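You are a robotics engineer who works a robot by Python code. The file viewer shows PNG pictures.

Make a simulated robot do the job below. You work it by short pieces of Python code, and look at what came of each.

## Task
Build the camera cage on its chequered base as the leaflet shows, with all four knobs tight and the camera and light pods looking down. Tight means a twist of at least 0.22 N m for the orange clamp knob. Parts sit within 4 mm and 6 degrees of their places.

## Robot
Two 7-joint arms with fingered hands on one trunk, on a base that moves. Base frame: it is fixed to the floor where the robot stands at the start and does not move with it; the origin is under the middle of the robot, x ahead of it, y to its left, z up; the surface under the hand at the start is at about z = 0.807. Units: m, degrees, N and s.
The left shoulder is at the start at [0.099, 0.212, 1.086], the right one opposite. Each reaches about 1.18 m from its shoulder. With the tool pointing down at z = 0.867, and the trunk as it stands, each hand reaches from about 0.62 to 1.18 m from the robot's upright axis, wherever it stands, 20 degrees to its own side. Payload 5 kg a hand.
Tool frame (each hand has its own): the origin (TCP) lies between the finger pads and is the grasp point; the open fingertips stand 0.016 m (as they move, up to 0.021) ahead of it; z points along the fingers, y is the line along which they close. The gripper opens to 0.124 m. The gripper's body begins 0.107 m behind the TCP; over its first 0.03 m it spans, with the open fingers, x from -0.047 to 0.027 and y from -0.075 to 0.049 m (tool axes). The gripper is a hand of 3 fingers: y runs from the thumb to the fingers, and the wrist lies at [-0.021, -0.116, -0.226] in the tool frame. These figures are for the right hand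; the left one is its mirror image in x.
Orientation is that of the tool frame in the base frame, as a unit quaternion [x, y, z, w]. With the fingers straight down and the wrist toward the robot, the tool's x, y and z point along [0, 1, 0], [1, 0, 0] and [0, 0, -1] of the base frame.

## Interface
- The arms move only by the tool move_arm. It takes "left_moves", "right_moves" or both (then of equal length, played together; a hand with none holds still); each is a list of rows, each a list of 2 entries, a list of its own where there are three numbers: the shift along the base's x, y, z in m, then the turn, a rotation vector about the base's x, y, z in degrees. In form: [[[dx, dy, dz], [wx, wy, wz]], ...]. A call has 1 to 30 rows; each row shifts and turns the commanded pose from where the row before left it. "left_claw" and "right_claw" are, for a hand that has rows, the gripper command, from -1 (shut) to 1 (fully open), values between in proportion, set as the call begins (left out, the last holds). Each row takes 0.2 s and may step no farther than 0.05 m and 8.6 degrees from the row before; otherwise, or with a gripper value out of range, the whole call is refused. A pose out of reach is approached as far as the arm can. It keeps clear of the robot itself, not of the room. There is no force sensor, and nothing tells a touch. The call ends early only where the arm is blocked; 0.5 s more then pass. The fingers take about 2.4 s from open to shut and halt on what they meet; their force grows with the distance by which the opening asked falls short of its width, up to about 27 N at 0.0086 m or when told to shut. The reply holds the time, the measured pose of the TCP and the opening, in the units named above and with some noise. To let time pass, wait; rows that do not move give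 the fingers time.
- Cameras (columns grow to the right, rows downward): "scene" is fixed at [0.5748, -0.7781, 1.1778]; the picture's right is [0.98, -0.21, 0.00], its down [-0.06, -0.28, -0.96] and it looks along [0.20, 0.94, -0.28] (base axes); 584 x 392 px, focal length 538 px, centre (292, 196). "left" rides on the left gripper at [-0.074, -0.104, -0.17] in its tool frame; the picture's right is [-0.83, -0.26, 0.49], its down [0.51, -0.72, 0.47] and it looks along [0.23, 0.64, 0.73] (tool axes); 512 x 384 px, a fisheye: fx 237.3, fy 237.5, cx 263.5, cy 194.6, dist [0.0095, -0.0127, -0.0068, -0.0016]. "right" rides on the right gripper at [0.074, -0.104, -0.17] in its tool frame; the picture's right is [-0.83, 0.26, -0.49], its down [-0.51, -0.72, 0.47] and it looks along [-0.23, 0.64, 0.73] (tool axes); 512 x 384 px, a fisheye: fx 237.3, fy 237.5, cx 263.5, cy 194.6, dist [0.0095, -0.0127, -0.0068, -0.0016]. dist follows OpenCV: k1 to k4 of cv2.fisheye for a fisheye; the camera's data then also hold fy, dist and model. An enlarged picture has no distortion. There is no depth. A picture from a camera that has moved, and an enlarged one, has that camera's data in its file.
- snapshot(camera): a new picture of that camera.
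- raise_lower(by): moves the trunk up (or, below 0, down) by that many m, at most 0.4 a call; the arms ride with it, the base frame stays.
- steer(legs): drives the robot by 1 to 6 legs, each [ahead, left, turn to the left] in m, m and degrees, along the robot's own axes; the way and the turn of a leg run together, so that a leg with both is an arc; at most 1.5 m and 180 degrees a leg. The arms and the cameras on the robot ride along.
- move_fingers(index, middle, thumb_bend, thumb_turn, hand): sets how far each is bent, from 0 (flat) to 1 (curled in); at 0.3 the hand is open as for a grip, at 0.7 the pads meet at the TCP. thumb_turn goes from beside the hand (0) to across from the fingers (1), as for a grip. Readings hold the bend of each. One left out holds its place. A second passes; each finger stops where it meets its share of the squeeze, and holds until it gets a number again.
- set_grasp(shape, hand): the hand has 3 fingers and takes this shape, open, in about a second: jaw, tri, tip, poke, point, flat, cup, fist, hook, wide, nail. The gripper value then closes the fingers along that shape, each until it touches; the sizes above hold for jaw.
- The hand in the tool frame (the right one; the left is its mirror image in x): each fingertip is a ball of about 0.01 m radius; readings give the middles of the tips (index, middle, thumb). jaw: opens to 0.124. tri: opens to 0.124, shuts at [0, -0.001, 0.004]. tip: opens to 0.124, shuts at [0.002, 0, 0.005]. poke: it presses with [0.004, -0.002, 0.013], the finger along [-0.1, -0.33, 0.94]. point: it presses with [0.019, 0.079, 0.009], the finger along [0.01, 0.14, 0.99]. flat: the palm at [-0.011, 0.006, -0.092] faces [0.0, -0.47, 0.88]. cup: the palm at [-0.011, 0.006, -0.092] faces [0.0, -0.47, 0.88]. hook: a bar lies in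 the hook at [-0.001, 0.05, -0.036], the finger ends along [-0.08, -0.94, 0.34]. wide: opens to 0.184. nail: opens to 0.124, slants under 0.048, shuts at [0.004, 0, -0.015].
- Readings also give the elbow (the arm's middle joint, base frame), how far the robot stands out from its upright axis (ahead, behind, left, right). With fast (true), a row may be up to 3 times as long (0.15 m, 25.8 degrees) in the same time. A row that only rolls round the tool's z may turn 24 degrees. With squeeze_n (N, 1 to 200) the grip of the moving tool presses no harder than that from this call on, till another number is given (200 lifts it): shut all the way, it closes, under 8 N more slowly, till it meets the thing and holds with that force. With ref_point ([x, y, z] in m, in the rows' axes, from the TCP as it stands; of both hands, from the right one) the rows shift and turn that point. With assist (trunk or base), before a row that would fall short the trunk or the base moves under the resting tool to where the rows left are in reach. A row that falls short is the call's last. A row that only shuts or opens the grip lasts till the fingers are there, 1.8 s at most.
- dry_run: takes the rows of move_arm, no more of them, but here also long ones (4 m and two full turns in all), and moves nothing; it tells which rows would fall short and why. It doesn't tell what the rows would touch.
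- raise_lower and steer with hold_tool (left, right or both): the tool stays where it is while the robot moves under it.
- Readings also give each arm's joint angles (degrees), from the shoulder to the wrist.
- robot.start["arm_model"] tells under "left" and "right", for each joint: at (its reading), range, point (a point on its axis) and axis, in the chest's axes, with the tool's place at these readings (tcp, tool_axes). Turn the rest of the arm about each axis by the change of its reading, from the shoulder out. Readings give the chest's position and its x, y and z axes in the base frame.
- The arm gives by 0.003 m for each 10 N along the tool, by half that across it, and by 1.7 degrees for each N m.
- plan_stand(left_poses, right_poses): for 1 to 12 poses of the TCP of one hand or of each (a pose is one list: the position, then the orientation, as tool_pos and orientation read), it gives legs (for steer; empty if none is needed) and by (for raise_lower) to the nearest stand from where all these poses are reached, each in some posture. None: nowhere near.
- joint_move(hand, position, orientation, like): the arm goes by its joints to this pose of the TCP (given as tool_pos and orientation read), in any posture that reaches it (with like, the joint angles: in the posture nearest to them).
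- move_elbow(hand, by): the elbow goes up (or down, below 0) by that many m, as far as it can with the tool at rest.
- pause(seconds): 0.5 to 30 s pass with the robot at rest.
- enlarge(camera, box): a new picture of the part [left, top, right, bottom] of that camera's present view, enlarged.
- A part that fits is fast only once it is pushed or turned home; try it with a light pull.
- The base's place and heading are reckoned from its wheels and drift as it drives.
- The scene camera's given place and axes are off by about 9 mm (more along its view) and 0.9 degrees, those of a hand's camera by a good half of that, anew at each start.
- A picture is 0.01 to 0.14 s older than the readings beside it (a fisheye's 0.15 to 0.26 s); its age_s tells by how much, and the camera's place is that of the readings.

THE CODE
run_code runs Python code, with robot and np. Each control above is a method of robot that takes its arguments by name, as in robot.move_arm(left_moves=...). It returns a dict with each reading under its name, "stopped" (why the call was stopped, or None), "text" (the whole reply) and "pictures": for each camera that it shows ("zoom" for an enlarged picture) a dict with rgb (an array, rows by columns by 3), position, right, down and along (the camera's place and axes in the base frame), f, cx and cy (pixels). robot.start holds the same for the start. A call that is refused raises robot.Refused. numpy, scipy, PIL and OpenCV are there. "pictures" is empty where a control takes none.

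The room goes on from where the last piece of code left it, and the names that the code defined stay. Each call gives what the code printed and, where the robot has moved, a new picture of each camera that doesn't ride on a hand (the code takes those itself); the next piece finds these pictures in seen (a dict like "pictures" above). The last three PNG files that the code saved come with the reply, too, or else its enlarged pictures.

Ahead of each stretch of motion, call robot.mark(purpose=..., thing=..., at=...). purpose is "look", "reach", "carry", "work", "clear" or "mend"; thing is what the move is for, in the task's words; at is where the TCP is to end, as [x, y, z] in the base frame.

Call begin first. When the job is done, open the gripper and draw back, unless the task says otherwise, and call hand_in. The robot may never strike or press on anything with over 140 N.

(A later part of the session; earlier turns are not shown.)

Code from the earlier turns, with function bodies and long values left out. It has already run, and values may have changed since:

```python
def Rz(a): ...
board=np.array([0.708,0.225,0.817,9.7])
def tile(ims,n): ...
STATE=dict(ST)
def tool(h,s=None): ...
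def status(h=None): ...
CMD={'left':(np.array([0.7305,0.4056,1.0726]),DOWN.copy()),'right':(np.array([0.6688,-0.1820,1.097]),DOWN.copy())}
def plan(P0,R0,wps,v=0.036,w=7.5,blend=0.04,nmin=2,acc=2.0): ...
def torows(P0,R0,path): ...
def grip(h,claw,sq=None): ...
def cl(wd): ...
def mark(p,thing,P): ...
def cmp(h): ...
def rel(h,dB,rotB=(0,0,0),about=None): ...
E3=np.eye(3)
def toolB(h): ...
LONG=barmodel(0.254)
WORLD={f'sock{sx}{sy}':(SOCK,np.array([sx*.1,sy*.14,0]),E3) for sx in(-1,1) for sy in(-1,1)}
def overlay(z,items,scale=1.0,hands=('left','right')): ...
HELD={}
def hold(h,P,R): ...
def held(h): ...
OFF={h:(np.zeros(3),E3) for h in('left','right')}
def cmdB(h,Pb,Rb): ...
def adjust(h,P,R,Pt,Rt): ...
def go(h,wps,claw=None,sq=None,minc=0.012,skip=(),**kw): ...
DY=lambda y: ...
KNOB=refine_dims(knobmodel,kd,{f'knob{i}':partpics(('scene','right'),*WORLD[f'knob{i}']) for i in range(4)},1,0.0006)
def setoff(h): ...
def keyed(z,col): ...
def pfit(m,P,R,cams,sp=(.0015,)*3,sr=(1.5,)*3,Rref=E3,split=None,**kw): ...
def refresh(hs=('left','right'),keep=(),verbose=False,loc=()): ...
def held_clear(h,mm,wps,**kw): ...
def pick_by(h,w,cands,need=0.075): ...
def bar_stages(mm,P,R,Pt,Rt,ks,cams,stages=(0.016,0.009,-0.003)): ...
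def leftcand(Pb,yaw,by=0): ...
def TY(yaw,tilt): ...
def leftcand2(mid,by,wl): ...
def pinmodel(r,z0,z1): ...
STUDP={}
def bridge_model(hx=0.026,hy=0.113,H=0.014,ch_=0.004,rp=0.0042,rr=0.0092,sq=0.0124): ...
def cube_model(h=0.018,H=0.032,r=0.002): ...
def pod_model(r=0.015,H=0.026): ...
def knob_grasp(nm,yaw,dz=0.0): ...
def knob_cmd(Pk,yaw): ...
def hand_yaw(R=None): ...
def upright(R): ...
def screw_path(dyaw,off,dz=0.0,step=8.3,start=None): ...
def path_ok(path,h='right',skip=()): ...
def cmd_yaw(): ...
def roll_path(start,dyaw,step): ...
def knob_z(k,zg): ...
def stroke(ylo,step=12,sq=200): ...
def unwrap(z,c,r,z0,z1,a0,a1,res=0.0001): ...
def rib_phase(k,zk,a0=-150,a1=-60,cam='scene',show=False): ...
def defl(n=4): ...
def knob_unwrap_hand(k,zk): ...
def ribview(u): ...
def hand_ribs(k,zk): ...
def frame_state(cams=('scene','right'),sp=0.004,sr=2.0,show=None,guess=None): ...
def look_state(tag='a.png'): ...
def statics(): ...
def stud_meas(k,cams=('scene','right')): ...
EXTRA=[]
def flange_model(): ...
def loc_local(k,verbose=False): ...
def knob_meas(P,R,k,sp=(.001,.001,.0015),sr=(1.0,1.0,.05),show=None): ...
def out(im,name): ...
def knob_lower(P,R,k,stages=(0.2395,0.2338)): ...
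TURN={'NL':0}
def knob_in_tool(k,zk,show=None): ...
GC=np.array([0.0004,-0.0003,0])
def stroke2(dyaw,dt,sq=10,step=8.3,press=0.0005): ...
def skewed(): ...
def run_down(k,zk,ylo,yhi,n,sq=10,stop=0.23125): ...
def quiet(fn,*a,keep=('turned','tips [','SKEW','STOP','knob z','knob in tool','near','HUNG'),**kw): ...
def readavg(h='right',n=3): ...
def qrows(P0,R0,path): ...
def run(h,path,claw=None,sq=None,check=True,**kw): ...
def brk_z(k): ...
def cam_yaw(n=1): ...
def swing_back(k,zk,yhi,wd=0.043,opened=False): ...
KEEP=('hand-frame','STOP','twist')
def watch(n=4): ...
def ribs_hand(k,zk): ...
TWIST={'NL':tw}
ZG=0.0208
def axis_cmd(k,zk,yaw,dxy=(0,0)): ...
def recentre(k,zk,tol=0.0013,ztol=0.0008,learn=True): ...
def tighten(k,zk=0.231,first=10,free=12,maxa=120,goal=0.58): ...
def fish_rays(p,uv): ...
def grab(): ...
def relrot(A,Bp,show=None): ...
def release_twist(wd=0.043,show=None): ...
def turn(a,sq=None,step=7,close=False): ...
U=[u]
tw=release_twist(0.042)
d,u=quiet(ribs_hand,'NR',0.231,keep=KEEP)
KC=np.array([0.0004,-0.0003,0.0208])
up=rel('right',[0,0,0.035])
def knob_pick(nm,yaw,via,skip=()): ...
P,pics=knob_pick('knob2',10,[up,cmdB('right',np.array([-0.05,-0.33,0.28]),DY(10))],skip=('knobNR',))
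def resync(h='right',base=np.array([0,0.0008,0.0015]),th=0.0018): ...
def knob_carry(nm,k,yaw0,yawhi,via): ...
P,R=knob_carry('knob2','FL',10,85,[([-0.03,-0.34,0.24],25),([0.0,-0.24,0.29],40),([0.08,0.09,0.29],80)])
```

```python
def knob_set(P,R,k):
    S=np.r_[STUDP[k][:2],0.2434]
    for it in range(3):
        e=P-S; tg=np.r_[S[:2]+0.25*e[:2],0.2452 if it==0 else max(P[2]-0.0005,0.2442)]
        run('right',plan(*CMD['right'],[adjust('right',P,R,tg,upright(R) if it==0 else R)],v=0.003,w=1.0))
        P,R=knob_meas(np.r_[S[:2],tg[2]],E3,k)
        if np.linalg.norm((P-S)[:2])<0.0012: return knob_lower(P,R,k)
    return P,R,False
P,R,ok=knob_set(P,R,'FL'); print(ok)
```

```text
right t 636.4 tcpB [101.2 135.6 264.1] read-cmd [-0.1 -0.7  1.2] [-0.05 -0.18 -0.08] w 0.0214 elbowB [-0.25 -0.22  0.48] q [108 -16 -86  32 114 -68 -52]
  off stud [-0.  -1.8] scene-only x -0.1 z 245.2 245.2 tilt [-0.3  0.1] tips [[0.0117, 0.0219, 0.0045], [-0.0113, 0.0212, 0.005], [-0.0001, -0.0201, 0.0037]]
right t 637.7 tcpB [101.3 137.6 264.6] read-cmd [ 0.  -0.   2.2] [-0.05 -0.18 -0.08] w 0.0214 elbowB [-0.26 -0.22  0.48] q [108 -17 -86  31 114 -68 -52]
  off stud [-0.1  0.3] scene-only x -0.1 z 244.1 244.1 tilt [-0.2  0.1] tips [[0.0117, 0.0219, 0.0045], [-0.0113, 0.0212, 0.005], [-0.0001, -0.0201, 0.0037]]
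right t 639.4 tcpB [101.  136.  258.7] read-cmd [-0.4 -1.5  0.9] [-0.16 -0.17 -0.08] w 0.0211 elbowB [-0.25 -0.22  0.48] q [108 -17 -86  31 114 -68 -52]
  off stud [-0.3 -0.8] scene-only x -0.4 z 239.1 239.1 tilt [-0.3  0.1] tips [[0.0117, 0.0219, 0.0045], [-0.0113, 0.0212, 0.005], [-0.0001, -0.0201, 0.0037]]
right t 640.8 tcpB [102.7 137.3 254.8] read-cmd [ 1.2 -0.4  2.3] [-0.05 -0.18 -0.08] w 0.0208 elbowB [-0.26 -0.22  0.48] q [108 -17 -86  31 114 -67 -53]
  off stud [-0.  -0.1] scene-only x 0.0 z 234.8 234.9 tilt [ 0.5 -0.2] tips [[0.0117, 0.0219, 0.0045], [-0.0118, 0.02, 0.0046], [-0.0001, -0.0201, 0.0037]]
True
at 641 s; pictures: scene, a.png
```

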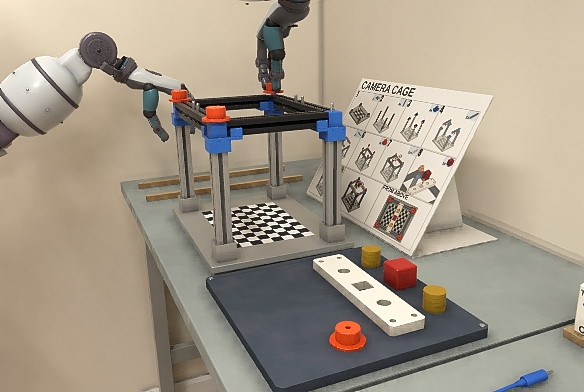

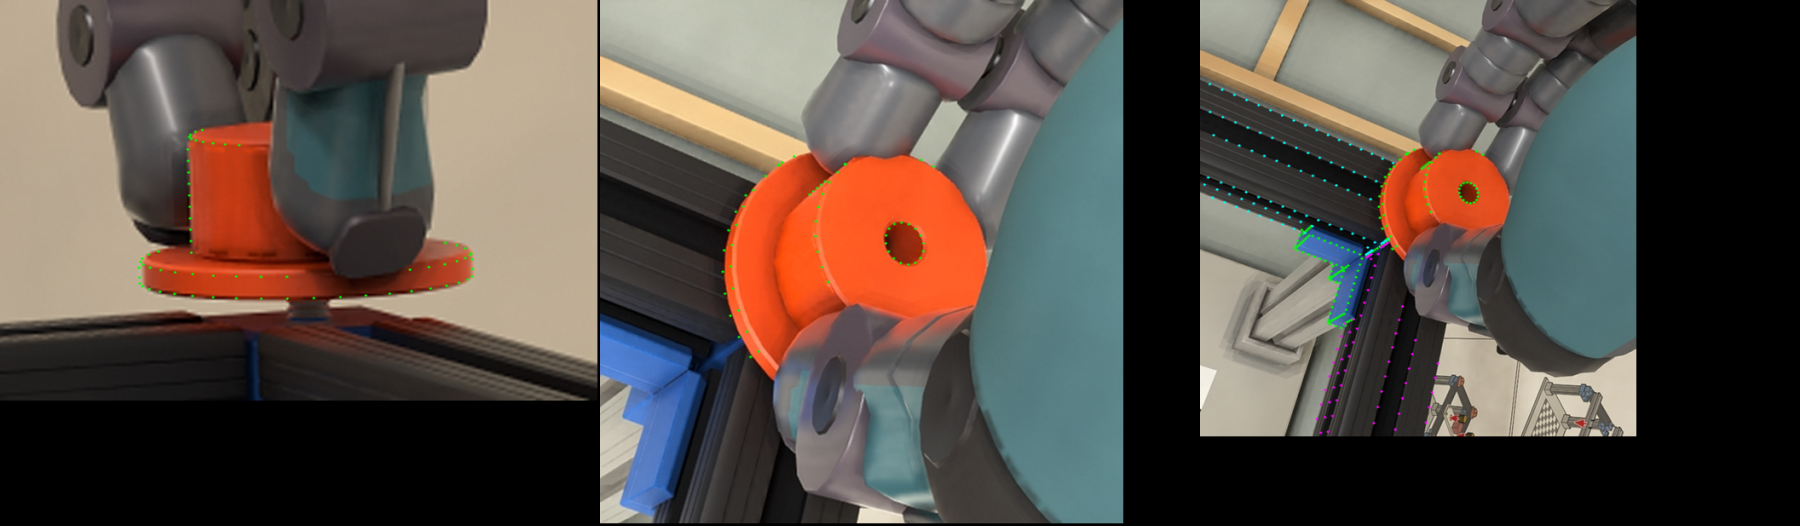

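```python
k='FL'; TURN[k]=0
def first_stroke(k,P,R,ylo):
    hold('right',P,R); off=HELD['right'][0].copy(); a=cmd_yaw()-ylo; print('off',off)
    c0=CMD['right'][0]+CMD['right'][1]@np.r_[off[:2],0]
    path=screw_path(-a,off,dz=-0.0008); assert path_ok(path)
    mark('work','orange knob',path[-1][0]); run('right',path); TURN[k]+=a
    AX[k]=np.r_[c0[:2],c0[2]+0.001+(ZG-off[2])-0.235]
AX={}
def swing2(k,zk,yhi,wd=0.043,opened=False):
    y=cmd_yaw(); p=AX[k]+[0,0,zk]; A=(p,Rz(board[3])@DY(y))
    return run('right',([] if opened else [CMD['right']])+[A]+roll_path(A,yhi-y,18),claw=None if opened else cl(wd))
def recentre2(k,zk,tol=0.0015,ztol=0.0011):
    d,dt=knob_in_tool(k,zk); e=np.r_[d[:2]-(DY(cmd_yaw())@GC)[:2],ZG-dt[2]]
    if np.linalg.norm(e[:2])>tol or abs(e[2])>ztol:
        run('right',plan(*CMD['right'],[rel('right',e*0.8)],v=0.002)); AX[k]+=Rz(board[3])@e*0.8
        d,dt=knob_in_tool(k,zk)
    else: AX[k]+=Rz(board[3])@e*0.4
    return dt
def run_down(k,zk,ylo,yhi,n,sq=11,stop=0.2312):
    for i in range(n):
        swing2(k,zk,yhi); dt=recentre2(k,zk); z1,pc=knob_z(k,zk); print(k,'turned',round(TURN[k]),'expected %.2f'%(235.0-TURN[k]/360)); zk=z1
        a=min(yhi-ylo,(min(zk,0.235-TURN[k]/360e3+0.00025)-stop)*360e3)
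        if a<yhi-ylo: print('near seat'); return zk,'near'
        run('right',[CMD['right']]+roll_path(CMD['right'],-a,11),claw=-1,sq=sq); print('   tips',STATE['right_fingertips']); TURN[k]+=a; zk-=a/360e3
        if skewed(): print('SKEW'); return zk,'skew'
    return zk,'more'
first_stroke(k,P,R,-25)
zk,st=run_down(k,0.2347,-25,90,2); print(st)
```

```text
off [0.0001 0.002  0.0182]
 path 15 rows err 0.0000 margin 2 (np.float64(0.074), 'brkFL', 'hand') every row is in reach
right t 644.6 tcpB [ 99.6 139.6 254.5] read-cmd [ 0.4 -0.3  2.8] [ 0.32 -0.05  0.24] w 0.0212 elbowB [-0.25 -0.21  0.49] q [110 -18 -92  54  54 -86  90]
right t 648.9 tcpB [100.7 139.7 256.8] read-cmd [-0.9  0.   1. ] [0.22 0.14 0.2 ] w 0.0438 elbowB [-0.26 -0.2   0.47] q [107 -19 -80  28 110 -71 -59]
  off stud [ 0.7 -1.5] scene-only x 0.3 z 234.7 234.8 tilt [ 0.6 -0.1] tips [[0.012, 0.0313, 0.0049], [-0.0125, 0.0309, 0.0036], [-0.0008, -0.0331, 0.0042]]
  knob in tool [-0.5 -1.9 20.3] board [  0.4  -1.7 -20.4]
right t 650.5 tcpB [102.3 138.8 257.5] read-cmd [0.1 0.3 1.3] [0.22 0.14 0.2 ] w 0.0438 elbowB [-0.26 -0.2   0.47] q [107 -19 -80  27 110 -71 -59]
  off stud [ 0.7 -1.3] scene-only x 0.2 z 234.7 234.7 tilt [ 0.7 -0.1] tips [[0.012, 0.0313, 0.0049], [-0.0125, 0.0309, 0.0036], [-0.0008, -0.0331, 0.0042]]
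  knob in tool [ 1.  -0.4 20.9] board [ -1.1  -0.2 -20.9]
  knob z 234.50 / 234.53 x off 0.9
FL turned 110 expected 234.69
right t 654.9 tcpB [102.5 138.5 257.3] read-cmd [ 0.3 -0.1  1.1] [ 0.21 -0.31 -0.01] w 0.022 elbowB [-0.26 -0.2   0.49] q [111 -19 -92  52  55 -86  88]
   tips [[0.0118, 0.0215, 0.0049], [-0.0133, 0.0191, 0.0042], [-0.0005, -0.0213, 0.0024]]
right t 658.8 tcpB [101.9 138.4 256.2] read-cmd [-0.3 -0.3  0.6] [ 0.31 -0.1  -0.25] w 0.0425 elbowB [-0.25 -0.2   0.47] q [107 -19 -80  27 110 -71 -59]
  off stud [ 0.3 -1.3] scene-only x -0.8 z 234.3 234.4 tilt [ 0.4 -0.2] tips [[0.0131, 0.0302, 0.0041], [-0.0126, 0.0313, 0.005], [-0.0001, -0.0324, 0.0042]]
  knob in tool [ 2.3 -0.6 21.5] board [ -2.3  -0.4 -21.5]
right t 660.2 tcpB [ 99.9 140.9 256.5] read-cmd [-0.8  2.3  1.4] [ 0.2  -0.09 -0.25] w 0.0425 elbowB [-0.26 -0.21  0.47] q [106 -18 -80  29 109 -71 -58]
  off stud [ 0.3 -1.3] scene-only x -0.7 z 234.3 234.4 tilt [ 0.4 -0.2] tips [[0.0131, 0.0302, 0.0041], [-0.0126, 0.0313, 0.005], [-0.0001, -0.0324, 0.0042]]
  knob in tool [ 0.5 -0.6 20.4] board [ -0.5  -0.4 -20.4]
  knob z 234.19 / 234.19 x off -0.4
FL turned 225 expected 234.38
right t 664.4 tcpB [101.2 139.6 256.4] read-cmd [0.5 1.  1.3] [ 0.26 -0.15 -0.01] w 0.0193 elbowB [-0.26 -0.2   0.49] q [110 -19 -92  52  54 -86  88]
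   tips [[0.012, 0.018, 0.0048], [-0.0132, 0.0168, 0.0052], [0.0003, -0.0219, 0.0048]]
more
at 664 s; pictures: scene, 3749_zoom.png, 3750_zoom.png, 3751_zoom.png
```

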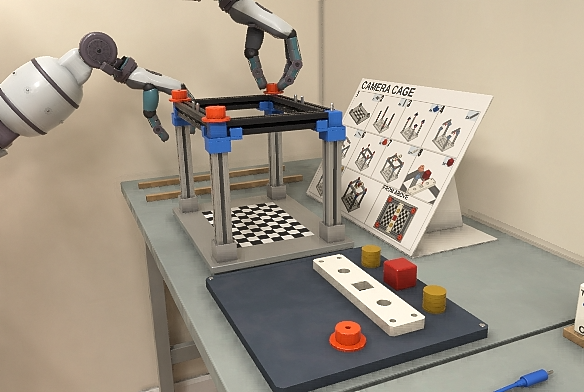

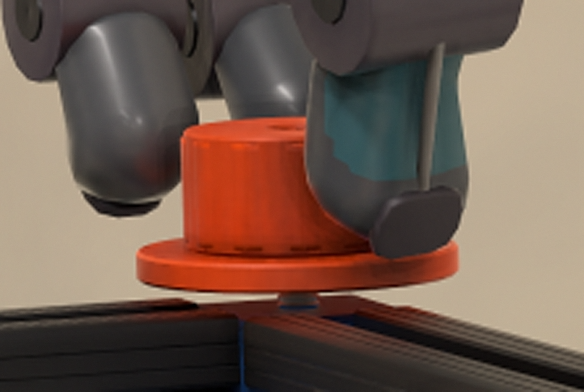

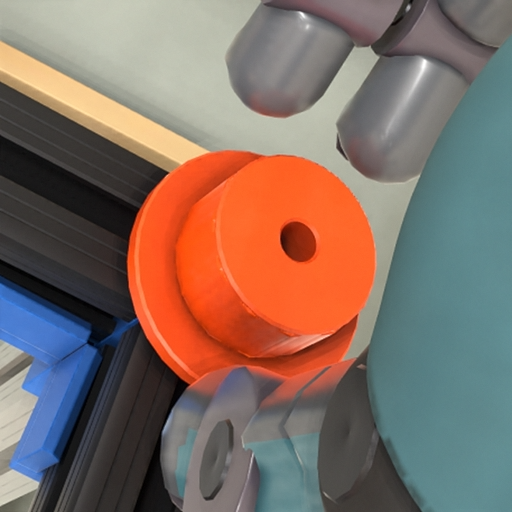

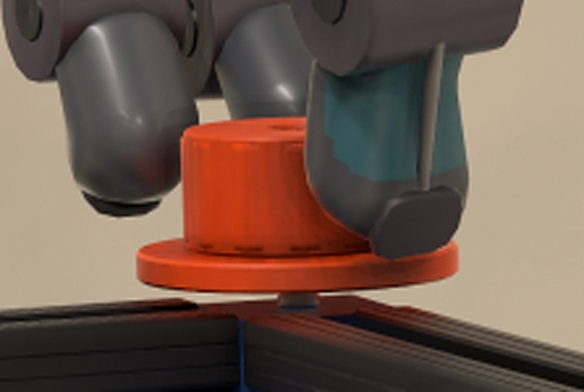

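```python
def run_down(k,zk,ylo,yhi,n,sq=11,bias=0.0,total=1400):
    for i in range(n):
        swing2(k,zk,yhi); z1,pc=knob_z(k,zk); z1+=bias; print(k,'turned',round(TURN[k]),'expected %.2f'%(235.0-TURN[k]/360))
        done=0.5*TURN[k]+0.5*(0.235-z1)*360e3 if abs(z1-(0.235-TURN[k]/360e3))<0.0003 else (0.235-z1)*360e3
        zk=z1; last=done+(yhi-ylo)>total
        dt=recentre2(k,zk,*((0.0013,0.0008) if last else (0.0023,0.0013)))
        if last: print('near seat, done about',round(done)); return zk,done
        run('right',[CMD['right']]+roll_path(CMD['right'],ylo-yhi,11),claw=-1,sq=sq); print('   tips',STATE['right_fingertips']); TURN[k]+=yhi-ylo; zk-=(yhi-ylo)/360e3
        if skewed(): print('SKEW'); return zk,'skew'
    return zk,'more'
zk,st=quiet(run_down,k,zk+0.00019,-25,90,5,bias=0.00019); print(st)
```

```text
knob z 233.81 / 233.81 x off 0.3
FL turned 340 expected 234.06
  knob in tool [ 0.6 -1.1 21.4] board [ -0.7  -1.  -21.4]
   tips [[0.0125, 0.0187, 0.0048], [-0.012, 0.0172, 0.0042], [-0.0006, -0.0245, 0.0026]]
  knob z 233.55 / 233.57 x off -0.0
FL turned 455 expected 233.74
  knob in tool [ 0.6  0.2 20.3] board [ -0.8   0.3 -20.3]
   tips [[0.012, 0.0179, 0.0051], [-0.0131, 0.0186, 0.004], [-0.0001, -0.0214, 0.0048]]
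  knob z 233.20 / 233.21 x off 0.5
FL turned 570 expected 233.42
  knob in tool [ 0.4  0.7 20.2] board [ -0.5   0.8 -20.2]
   tips [[0.0128, 0.0186, 0.0057], [-0.0135, 0.0206, 0.0048], [-0.0007, -0.0226, 0.0029]]
  knob z 232.85 / 232.86 x off 0.5
FL turned 685 expected 233.10
  knob in tool [ 0.6 -0.5 20.9] board [ -0.6  -0.4 -20.9]
   tips [[0.0119, 0.0189, 0.0052], [-0.0109, 0.0192, 0.005], [0.0001, -0.0231, 0.0032]]
  knob z 232.66 / 232.67 x off 0.2
FL turned 800 expected 232.78
  knob in tool [-0.2 -0.3 20.8] board [  0.2  -0.1 -20.8]
   tips [[0.0118, 0.017, 0.0037], [-0.0119, 0.0188, 0.0052], [0.0, -0.023, 0.0031]]
more
at 706 s; pictures: scene, 3845_zoom.png, 3846_zoom.png, 3847_zoom.png
```

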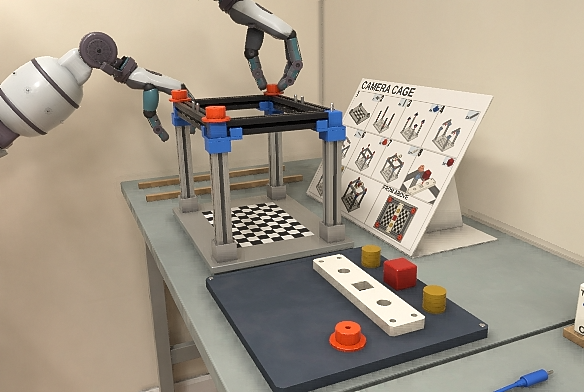

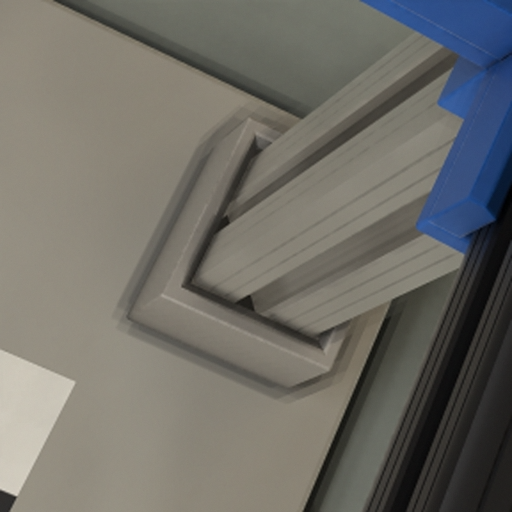

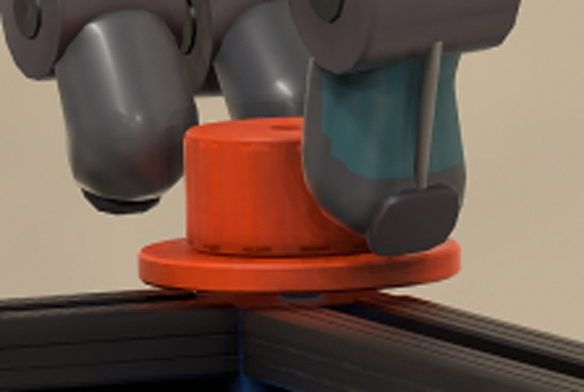

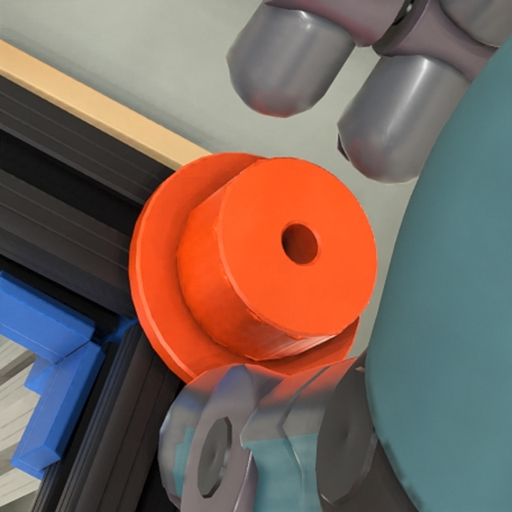

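```python
zk,st=quiet(run_down,k,zk,-25,90,6,bias=0.00019); print(st,TURN)
```

```text
knob z 232.29 / 232.29 x off 0.5
FL turned 915 expected 232.46
  knob in tool [ 0.5 -1.4 21.2] board [ -0.6  -1.3 -21.2]
   tips [[0.0126, 0.0168, 0.0047], [-0.0122, 0.0189, 0.0049], [0.0, -0.0238, 0.0039]]
  knob z 232.03 / 232.03 x off -0.0
FL turned 1030 expected 232.14
  knob in tool [ 0.2 -1.5 20.5] board [ -0.3  -1.5 -20.5]
   tips [[0.013, 0.0187, 0.0058], [-0.0129, 0.0189, 0.004], [-0.0012, -0.0217, 0.0039]]
  knob z 231.79 / 231.81 x off 0.5
FL turned 1145 expected 231.82
  knob in tool [-0.7 -0.8 21.1] board [  0.6  -0.6 -21.1]
   tips [[0.0126, 0.0168, 0.0047], [-0.013, 0.0188, 0.0035], [0.0001, -0.0217, 0.0039]]
  knob z 231.35 / 231.34 x off 0.7
FL turned 1260 expected 231.50
  knob in tool [ 0.3 -1.4 20. ] board [ -0.4  -1.4 -20. ]
   tips [[0.0127, 0.0181, 0.005], [-0.0114, 0.0183, 0.0036], [-0.0001, -0.024, 0.0047]]
  knob z 231.14 / 231.13 x off 0.2
FL turned 1375 expected 231.18
  knob in tool [ 0.5  1.9 21.3] board [ -0.6   2.  -21.3]
  knob in tool [-0.2  0.1 21.2] board [  0.1   0.2 -21.2]
near seat, done about 1351
1350.5274856328078 {'NL': 1325, 'FL': np.float64(1374.9999198653336)}
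at 746 s; pictures: scene, 3958_zoom.png, 3959_zoom.png, 3960_zoom.png
```

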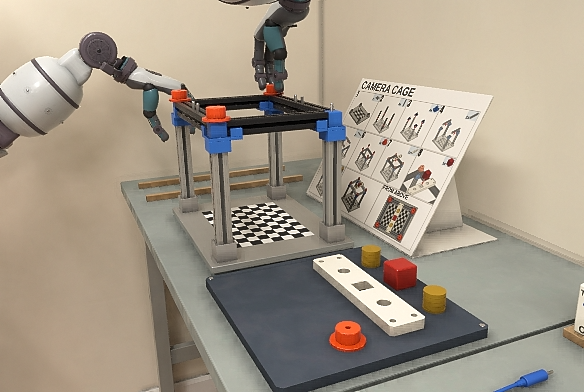

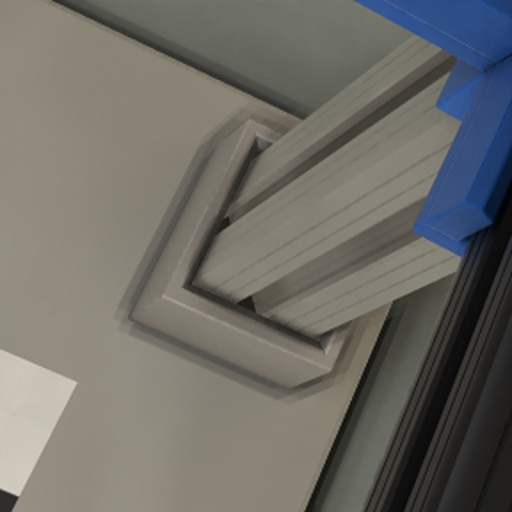

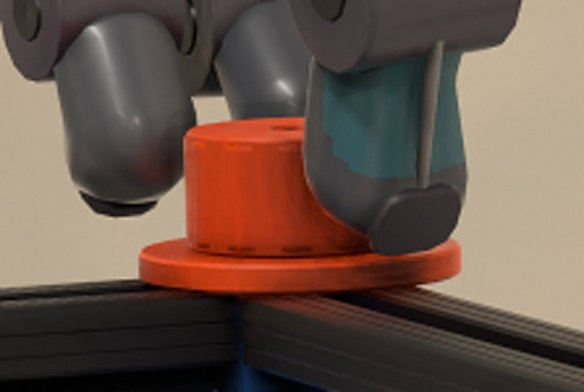

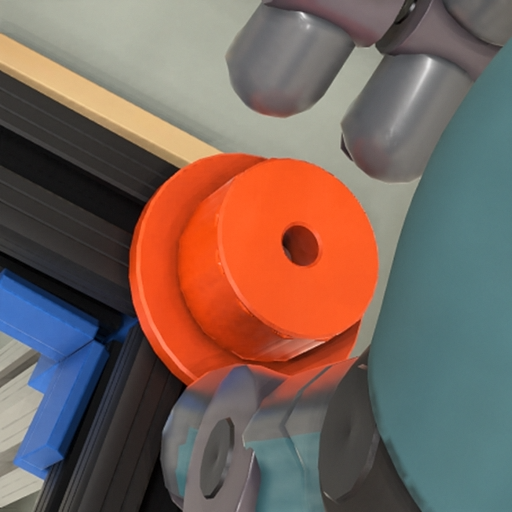

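```python
def steps(k,As,U,lim=0.62):
    for a in As:
        turn(a,step=6); d,u=quiet(ribs_hand,k,0.231,keep=KEEP); U.append(u)
        if skewed() or abs(d[0])>0.003: print('skew'); break
        if cam_yaw()[0][0][2]>lim: print('wrist gives'); break
    out(tile(U[-8:],4),'a.png')
mark('work','orange knob',CMD['right'][0])
run('right',[CMD['right']],claw=-1,sq=24,check=False)
d,u=quiet(ribs_hand,k,0.231,keep=KEEP); U=[u]
steps(k,(35,18),U)
```

```text
yaw 90.0 hand-frame: knob in tool [-0.1  0.6 20.6] off [ 0.  -0.4] wrist [-0.02  0.05 -0.14] w 0.0207 tips [[0.0131, 0.0172, 0.005], [-0.0131, 0.0188, 0.0037], [-0.0002, -0.0212, 0.0033]]
   twist reading at once 0.23
  yaw 55.3 hand-frame: knob in tool [-0.4 -0.  20.7] off [ 0.7 -1.3] wrist [0.08 0.15 0.34] w 0.0207 tips [[0.0125, 0.0179, 0.0053], [-0.0117, 0.0186, 0.0039], [-0.0013, -0.0227, 0.003]]
   twist reading at once -0.02
  yaw 37.0 hand-frame: knob in tool [-0.3  0.7 21.9] off [ 0.4 -1.1] wrist [0.07 0.1  0.05] w 0.0204 tips [[0.0125, 0.0179, 0.0053], [-0.0117, 0.0186, 0.0039], [-0.0001, -0.0223, 0.0031]]
at 752 s; pictures: scene, a.png
```

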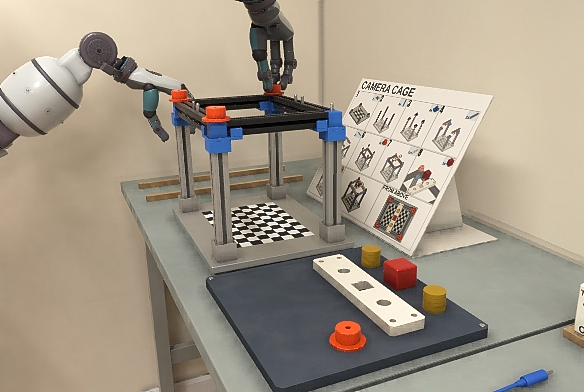

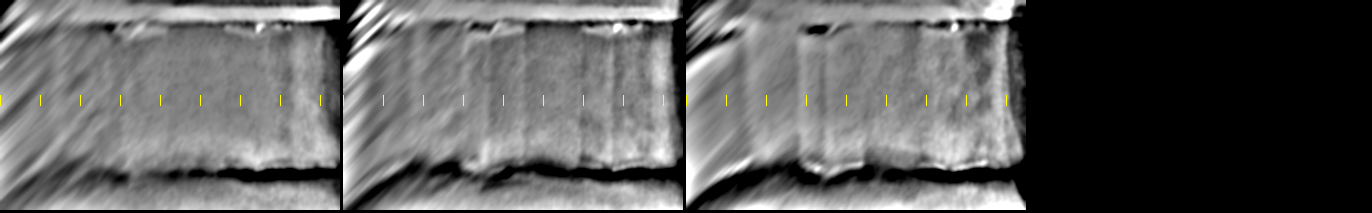

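```python
steps(k,(16,12),U)
```

```text
twist reading at once -0.10
  yaw 21.1 hand-frame: knob in tool [-0.7  1.  23.1] off [ 0.5 -0.6] wrist [ 0.21 -0.07 -0.08] w 0.0188 tips [[0.0136, 0.0179, 0.0058], [-0.0117, 0.0186, 0.0039], [-0.0001, -0.0223, 0.0031]]
   twist reading at once -0.06
  yaw 8.9 hand-frame: knob in tool [-0.6  1.4 23.6] off [ 1.1 -1.1] wrist [ 0.12 -0.08 -0.06] w 0.0199 tips [[0.0136, 0.0179, 0.0058], [-0.0125, 0.0192, 0.0039], [0.0002, -0.021, 0.003]]
at 756 s; pictures: scene, a.png
```

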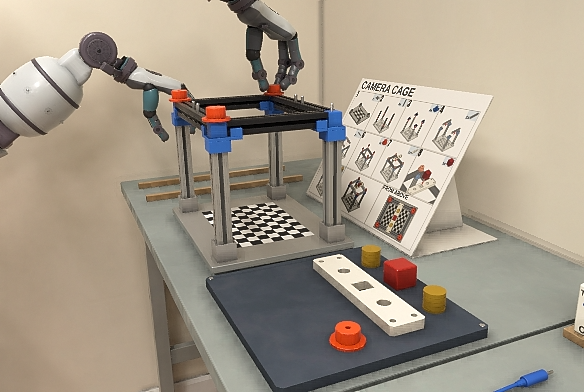

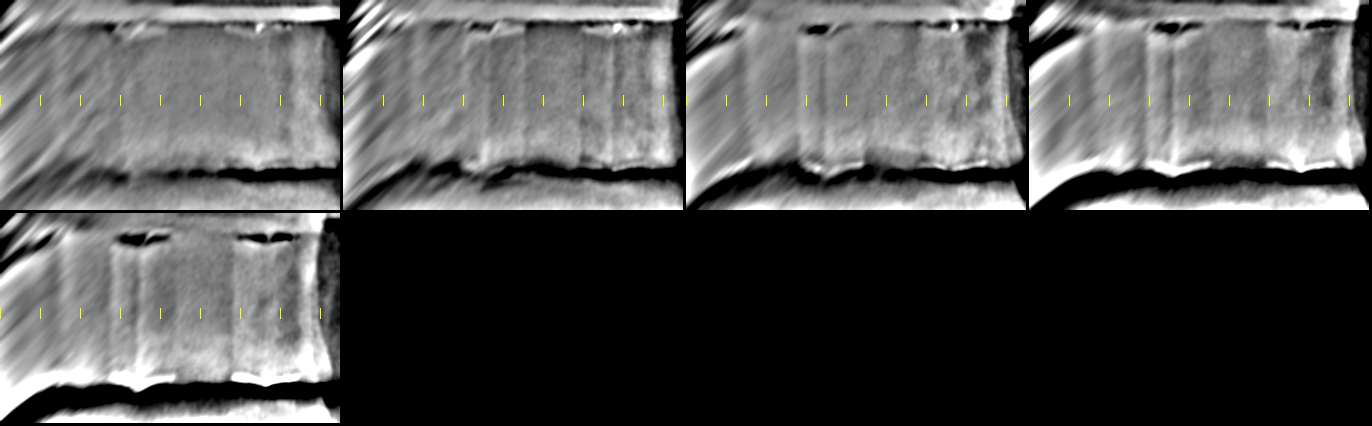

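```python
status('right'); knob_z(k,0.231); steps(k,(14,10),U); knob_z(k,0.231)
```

```text
right tcpB [101.5 140.1 253.4] w 0.0199 elbowB [-0.244 -0.276  0.492] q [110.4, -10.2, -91.9, 62.5, 59.2, -67.6, 60.7]
t 755.9 stopped None chest [0.033, 0.0003, 1.3143] xyh [-0.0026, -0.0003, -0.0] out [0.859, 0.26, 0.628, 0.288]
  knob z 231.10 / 231.25 x off 0.8
   twist reading at once 0.30
  yaw -4.6 hand-frame: knob in tool [-0.6  1.6 23.6] off [ 1.2 -0.9] wrist [-0.02 -0.15  0.38] w 0.0192 tips [[0.0121, 0.0181, 0.0048], [-0.0116, 0.0191, 0.0041], [0.0006, -0.0211, 0.0035]]
   twist reading at once 0.29
  yaw -14.6 hand-frame: knob in tool [-0.8  1.6 23.7] off [ 1.  -0.9] wrist [ 0.23 -0.21  0.34] w 0.0196 tips [[0.0134, 0.0182, 0.0051], [-0.0116, 0.0191, 0.0041], [0.0002, -0.0224, 0.0025]]
  knob z 231.00 / 231.16 x off 1.1
at 759 s; pictures: scene, a.png
```

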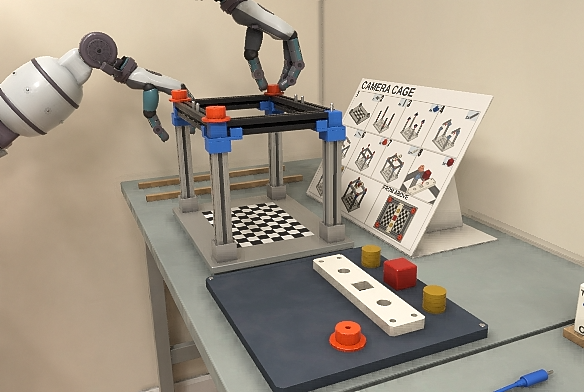

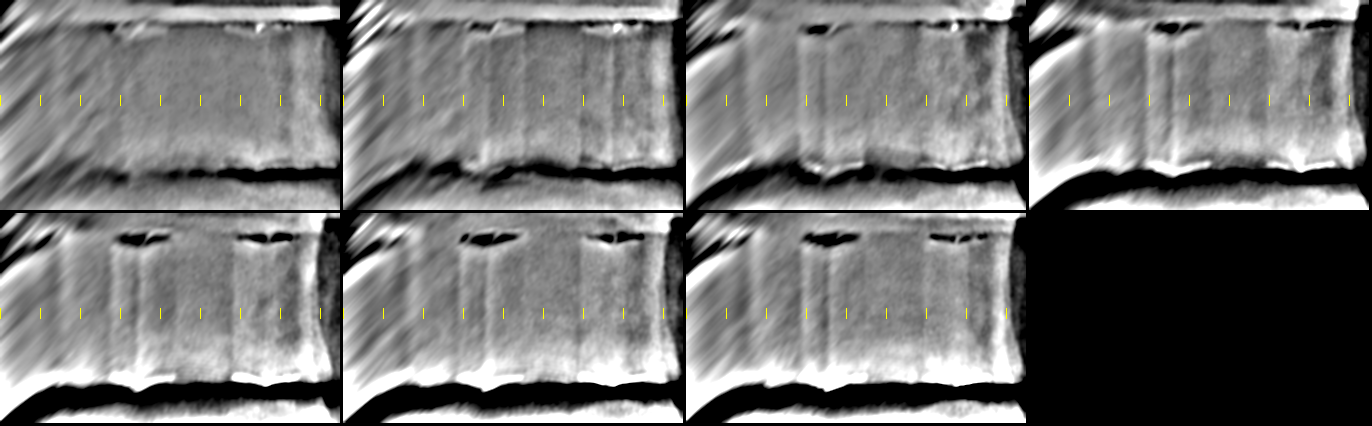

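```python
TURN[k]+=105
swing2(k,0.231,51.5); dt=recentre2(k,0.231,0.0013,0.0008); knob_z(k,0.231)
run('right',[CMD['right']],claw=-1,sq=24,check=False)
d,u=quiet(ribs_hand,k,0.231,keep=KEEP); U=[u]
steps(k,(16,10),U)
```

```text
right t 761.9 tcpB [100.6 138.5 251.4] read-cmd [-0.1 -0.9 -0.4] [ 0.28 -0.2   0.37] w 0.0412 elbowB [-0.24 -0.3   0.47] q [108  -7 -87  57  84 -54   3]
  off stud [ 0.4 -1. ] scene-only x -0.3 z 231.0 231.1 tilt [0.1 0.1] tips [[0.012, 0.0307, 0.0057], [-0.0126, 0.0312, 0.0051], [0.0003, -0.0327, 0.0038]]
  knob in tool [-0.4 -0.3 22.1] board [  0.2  -0.2 -22.1]
right t 763.2 tcpB [101.  140.1 251.8] read-cmd [-0.3  0.9  1. ] [ 0.33 -0.09  0.11] w 0.0412 elbowB [-0.24 -0.3   0.47] q [108  -7 -87  57  84 -54   3]
  off stud [ 0.4 -1. ] scene-only x -0.4 z 231.0 231.1 tilt [0.1 0. ] tips [[0.012, 0.0307, 0.0057], [-0.0126, 0.0312, 0.0051], [0.0003, -0.0327, 0.0038]]
  knob in tool [ 0.4 -1.1 21. ] board [ -0.9  -0.3 -21. ]
  knob z 230.93 / 230.94 x off -0.2
  yaw 51.6 hand-frame: knob in tool [ 0.5 -0.5 20.7] off [-0.1 -0.3] wrist [0.04 0.04 0.07] w 0.0217 tips [[0.0118, 0.0182, 0.0052], [-0.0121, 0.017, 0.0038], [0.0006, -0.023, 0.0031]]
   twist reading at once 0.08
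  yaw 35.5 hand-frame: knob in tool [-0.3  0.  22.2] off [ 0.3 -1.1] wrist [ 0.35 -0.16  0.14] w 0.0216 tips [[0.0118, 0.0182, 0.0052], [-0.0121, 0.017, 0.0038], [-0.0006, -0.0227, 0.0033]]
   twist reading at once 0.21
  yaw 25.8 hand-frame: knob in tool [-0.3 -0.5 21.4] off [ 0.6 -1.3] wrist [0.17 0.07 0.27] w 0.0211 tips [[0.0113, 0.0176, 0.0041], [-0.0121, 0.017, 0.0038], [-0.0006, -0.0227, 0.0033]]
at 769 s; pictures: scene, a.png
```

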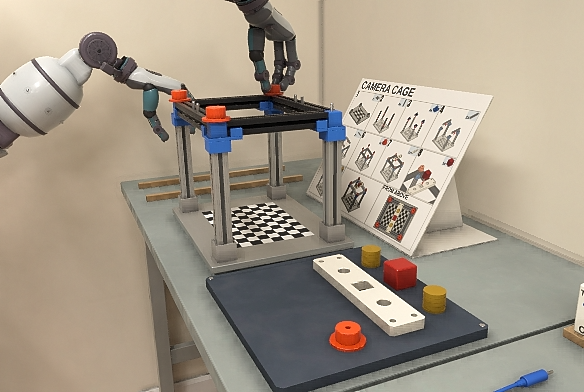

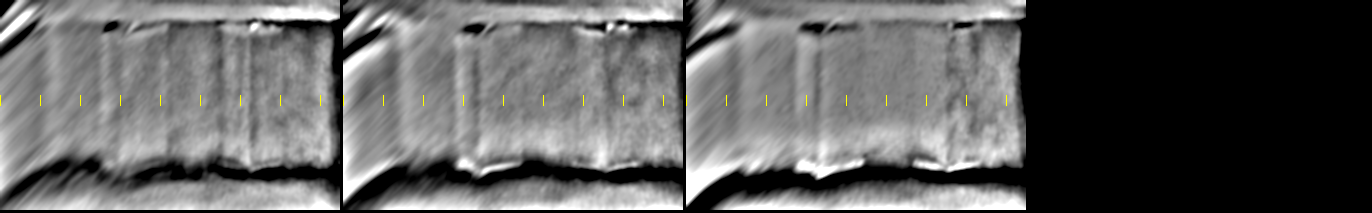

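```python
steps(k,(14,10),U)
```

```text
twist reading at once 0.14
  yaw 11.7 hand-frame: knob in tool [-0.2  0.1 22.7] off [ 0.7 -1.2] wrist [ 0.07 -0.14  0.15] w 0.0201 tips [[0.013, 0.016, 0.0034], [-0.0126, 0.0169, 0.0045], [-0.0006, -0.0227, 0.0033]]
   twist reading at once 0.55
  yaw 2.1 hand-frame: knob in tool [-1.4 -0.1 21.5] off [ 0.9 -1.3] wrist [ 0.13 -0.1   0.65] w 0.02 tips [[0.0126, 0.0158, 0.0042], [-0.0124, 0.0181, 0.0037], [-0.0034, -0.0223, 0.0038]]
skew
at 773 s; pictures: scene, a.png
```

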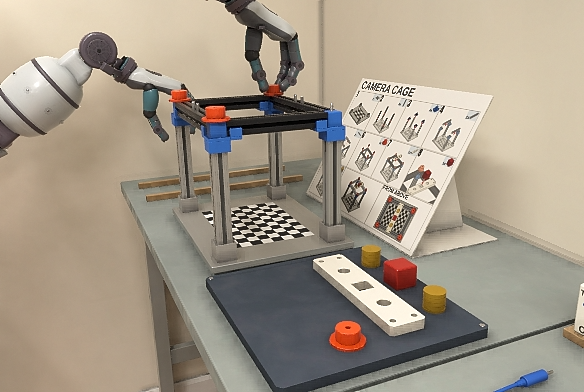

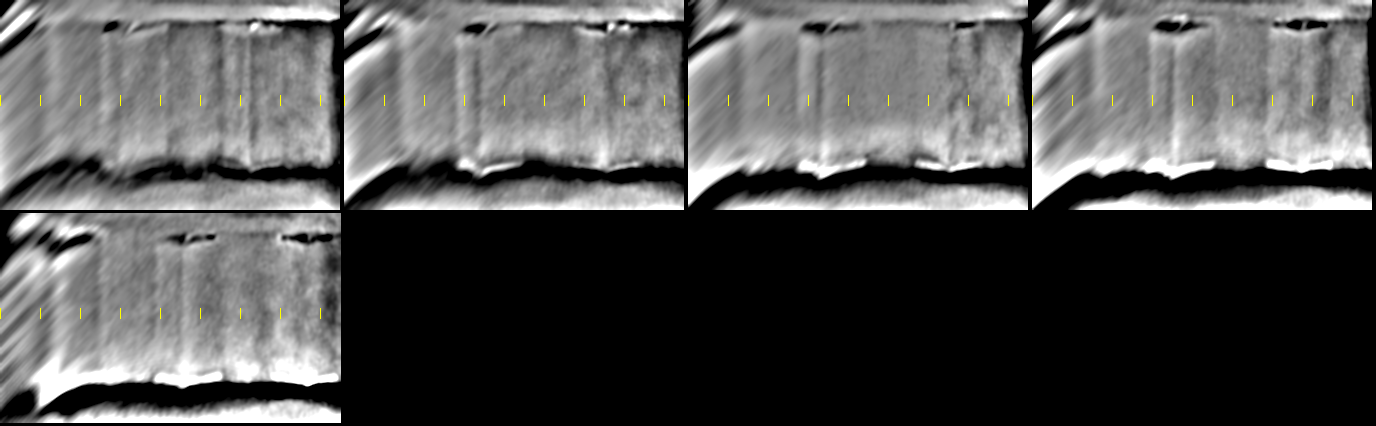

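```python
turn(3,step=3); d,u=quiet(ribs_hand,k,0.231,keep=KEEP); U.append(u)
tw=release_twist(0.043); d,u=quiet(ribs_hand,k,0.231,keep=KEEP); U.append(u); out(tile(U[-3:],3),'a.png'); knob_z(k,0.231)
```

```text
twist reading at once 0.00
  yaw -1.4 hand-frame: knob in tool [-0.3  0.4 22.9] off [ 0.7 -1.2] wrist [ 0.11 -0.23  0.  ] w 0.0206 tips [[0.0114, 0.0181, 0.004], [-0.0121, 0.0155, 0.0035], [0.0024, -0.0228, 0.0025]]
  picture: hand moved [ 0.12  0.11 -0.34] mm turned [ 0.04  0.04 -0.1 ] sd yaw 0.007 n 137 inl 0.82
  loaded [ 0.11 -0.23  0.  ] free [ 0.16 -0.2  -0.13] twist by reading 0.08 Nm by picture 0.06 Nm
  yaw -1.3 hand-frame: knob in tool [-1.   0.2 22.4] off [-0.  -0.9] wrist [ 0.16 -0.2  -0.13] w 0.0445 tips [[0.0119, 0.0304, 0.0036], [-0.013, 0.0321, 0.0045], [0.0007, -0.033, 0.0025]]
  knob z 230.75 / 230.91 x off 0.1
at 777 s; pictures: scene, a.png
```

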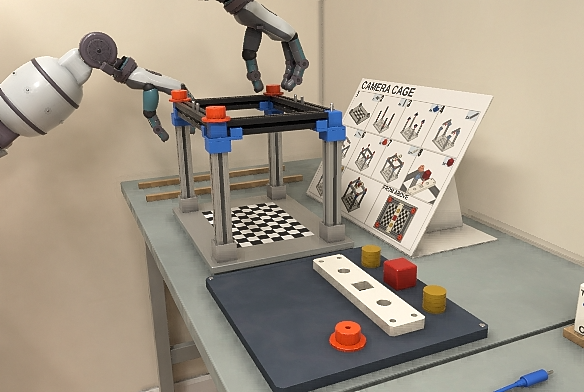

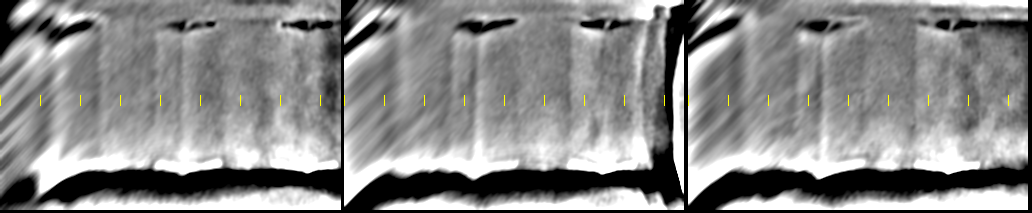

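```python
swing2(k,0.231,62,opened=True); dt=recentre2(k,0.231,0.0013,0.0008)
d,u=quiet(ribs_hand,k,0.231,keep=KEEP); U=[u]
run('right',[CMD['right']],claw=-1,sq=24,check=False)
d,u=quiet(ribs_hand,k,0.231,keep=KEEP); U.append(u)
steps(k,(7,5,4),U,lim=0.55)
```

```text
right t 779.1 tcpB [100.8 139.1 251.5] read-cmd [-0.5 -0.1  0.7] [0.14 0.02 0.16] w 0.0445 elbowB [-0.25 -0.29  0.46] q [106  -9 -84  52  92 -56 -15]
  off stud [ 0.4 -1.3] scene-only x -0.2 z 230.9 231.0 tilt [0.2 0.1] tips [[0.0119, 0.0304, 0.0036], [-0.013, 0.0321, 0.0045], [0.0007, -0.033, 0.0025]]
  knob in tool [ 1.1 -1.  19.4] board [ -1.6  -0.2 -19.4]
right t 780.4 tcpB [ 99.3 139.5 252.8] read-cmd [-1.1  0.3  0.9] [ 0.21 -0.12  0.05] w 0.0445 elbowB [-0.24 -0.29  0.47] q [106  -8 -84  52  91 -56 -14]
  off stud [1.  1.6] scene-only x 0.7 z 230.6 230.7 tilt [ 0.3 -0. ] tips [[0.0119, 0.0304, 0.0036], [-0.013, 0.0321, 0.0045], [0.0007, -0.033, 0.0025]]
  knob in tool [-0.6  1.2 22.8] board [  1.1   0.8 -22.9]
  yaw 62.0 hand-frame: knob in tool [-0.6  1.3 22.9] off [1.  1.6] wrist [ 0.16 -0.11  0.07] w 0.0445 tips [[0.0119, 0.0304, 0.0036], [-0.013, 0.0321, 0.0045], [0.0007, -0.033, 0.0025]]
  yaw 62.1 hand-frame: knob in tool [-0.2  1.1 21.5] off [ 0.3 -1. ] wrist [ 0.18 -0.13  0.05] w 0.0214 tips [[0.0124, 0.02, 0.0055], [-0.0121, 0.019, 0.0049], [0.0001, -0.0218, 0.0029]]
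   twist reading at once 0.19
  yaw 54.8 hand-frame: knob in tool [-0.3  1.3 21.5] off [ 0.4 -1.2] wrist [ 0.26 -0.13  0.18] w 0.0211 tips [[0.0118, 0.0188, 0.0041], [-0.0116, 0.0194, 0.0045], [-0.0004, -0.0206, 0.0027]]
   twist reading at once 0.20
  yaw 50.2 hand-frame: knob in tool [-0.3  0.9 20.8] off [ 0.3 -1.1] wrist [ 0.26 -0.2   0.26] w 0.0211 tips [[0.0132, 0.018, 0.0045], [-0.0116, 0.0194, 0.0045], [-0.0004, -0.0206, 0.0027]]
   twist reading at once 0.43
  yaw 46.3 hand-frame: knob in tool [ 0.2  1.2 21. ] off [ 0.5 -1.2] wrist [ 0.28 -0.17  0.46] w 0.0211 tips [[0.0145, 0.0193, 0.0037], [-0.0116, 0.0194, 0.0045], [-0.0002, -0.0214, 0.0026]]
at 787 s; pictures: scene, a.png
```

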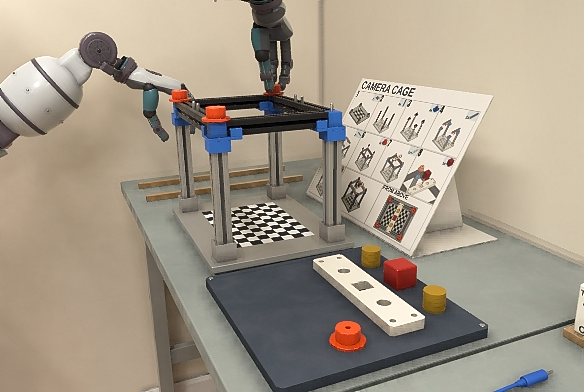

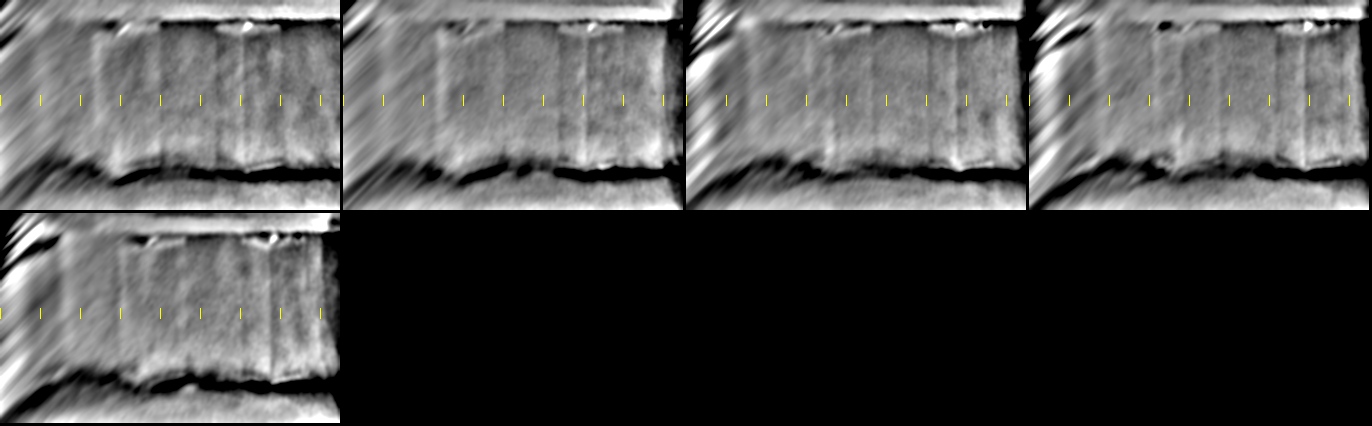

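```python
steps(k,(4,4,4),U,lim=0.68)
```

```text
twist reading at once 0.18
  yaw 42.1 hand-frame: knob in tool [-0.1  1.6 21.8] off [ 0.4 -1.1] wrist [ 0.26 -0.13  0.23] w 0.0211 tips [[0.0145, 0.0193, 0.0037], [-0.0116, 0.0194, 0.0045], [-0.0002, -0.0214, 0.0026]]
   twist reading at once 0.55
  yaw 38.5 hand-frame: knob in tool [-0.2  1.8 22.4] off [ 0.5 -1.1] wrist [ 0.36 -0.1   0.34] w 0.0211 tips [[0.0145, 0.0193, 0.0037], [-0.0116, 0.0194, 0.0045], [-0.0002, -0.0214, 0.0026]]
   twist reading at once 0.19
  yaw 34.2 hand-frame: knob in tool [-0.2  1.9 22.1] off [ 0.6 -1.2] wrist [0.07 0.01 0.23] w 0.0211 tips [[0.0117, 0.0189, 0.0037], [-0.0116, 0.0194, 0.0045], [-0.0002, -0.0214, 0.0026]]
at 791 s; pictures: scene, a.png
```

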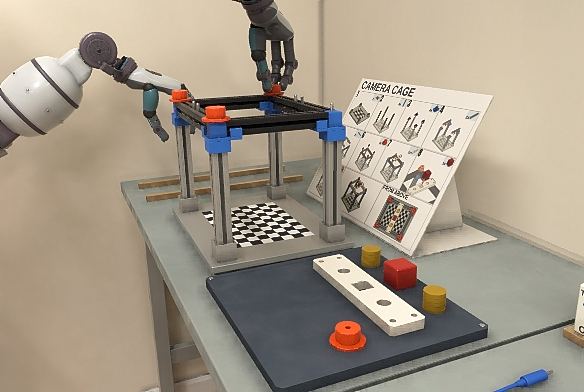

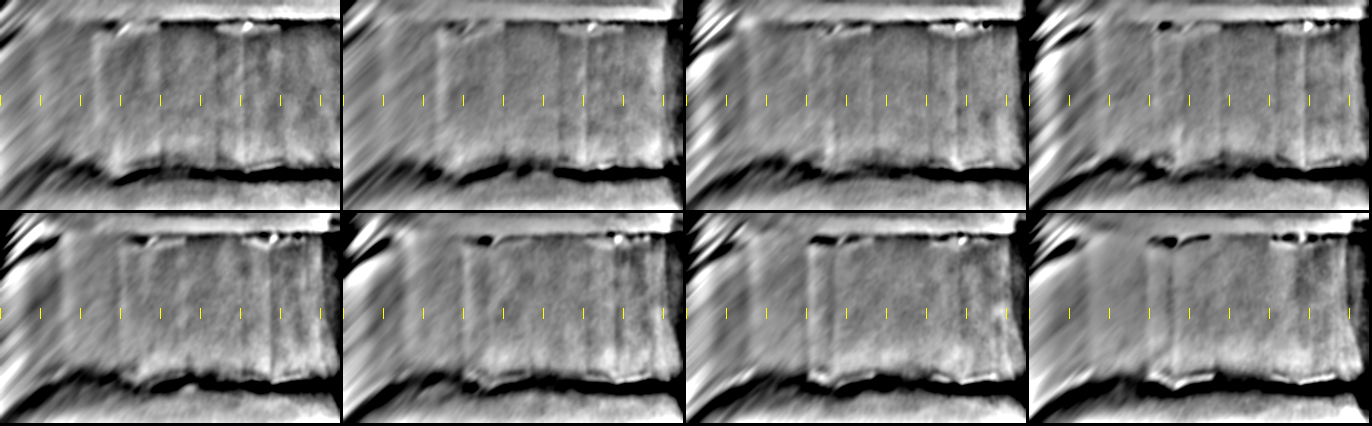

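```python
print(LONG.p.min(0),LONG.p.max(0),KNOB.p.min(0),KNOB.p.max(0))
U=U[-1:]; steps(k,(8,8,8),U,lim=0.6); knob_z(k,0.231)
```

```text
[-0.0125 -0.127  -0.0125] [0.0125 0.127  0.0125] [-0.0221 -0.0221  0.    ] [0.0221 0.0221 0.0192]
   twist reading at once 0.62
  yaw 26.7 hand-frame: knob in tool [-0.2  1.3 21.3] off [ 0.5 -1.3] wrist [0.26 0.14 0.61] w 0.0213 tips [[0.0117, 0.0189, 0.0037], [-0.0116, 0.0194, 0.0045], [-0.0002, -0.0214, 0.0026]]
wrist gives
  knob z 230.67 / 230.75 x off 0.8
at 792 s; pictures: scene, a.png
```

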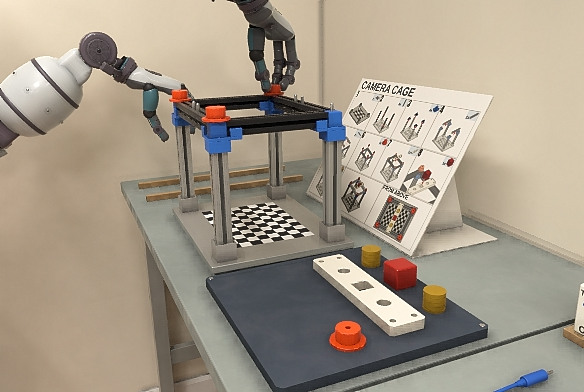

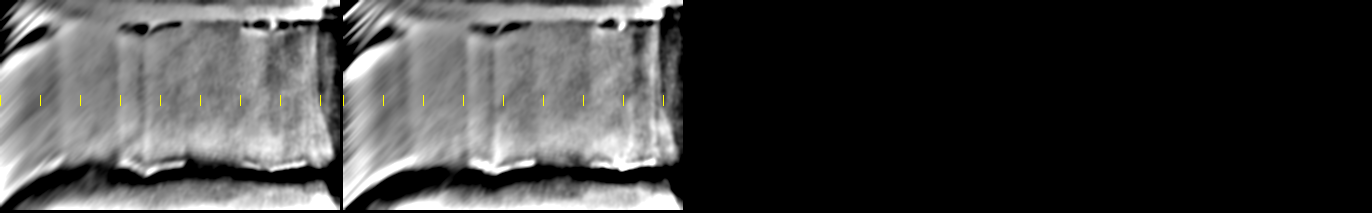

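```python
steps(k,(6,6,6),U,lim=0.85); knob_z(k,0.231)
```

```text
twist reading at once 0.46
  yaw 20.8 hand-frame: knob in tool [-1.   2.1 23. ] off [ 0.7 -0.8] wrist [ 0.41 -0.03  0.48] w 0.0213 tips [[0.0117, 0.0189, 0.0037], [-0.0116, 0.0194, 0.0045], [-0.0002, -0.0214, 0.0026]]
   twist reading at once 0.58
  yaw 14.7 hand-frame: knob in tool [-1.3  2.2 23.4] off [ 1.1 -1.3] wrist [ 0.01 -0.06  0.57] w 0.021 tips [[0.0117, 0.0189, 0.0037], [-0.0116, 0.0194, 0.0045], [-0.0019, -0.021, 0.0025]]
   twist reading at once 0.68
  yaw 8.8 hand-frame: knob in tool [-1.6  2.2 23.6] off [ 1.5 -1.5] wrist [ 0.26 -0.18  0.65] w 0.021 tips [[0.0117, 0.0189, 0.0037], [-0.0116, 0.0194, 0.0045], [-0.0019, -0.021, 0.0025]]
  knob z 230.83 / 230.96 x off 1.2
at 796 s; pictures: scene, a.png
```

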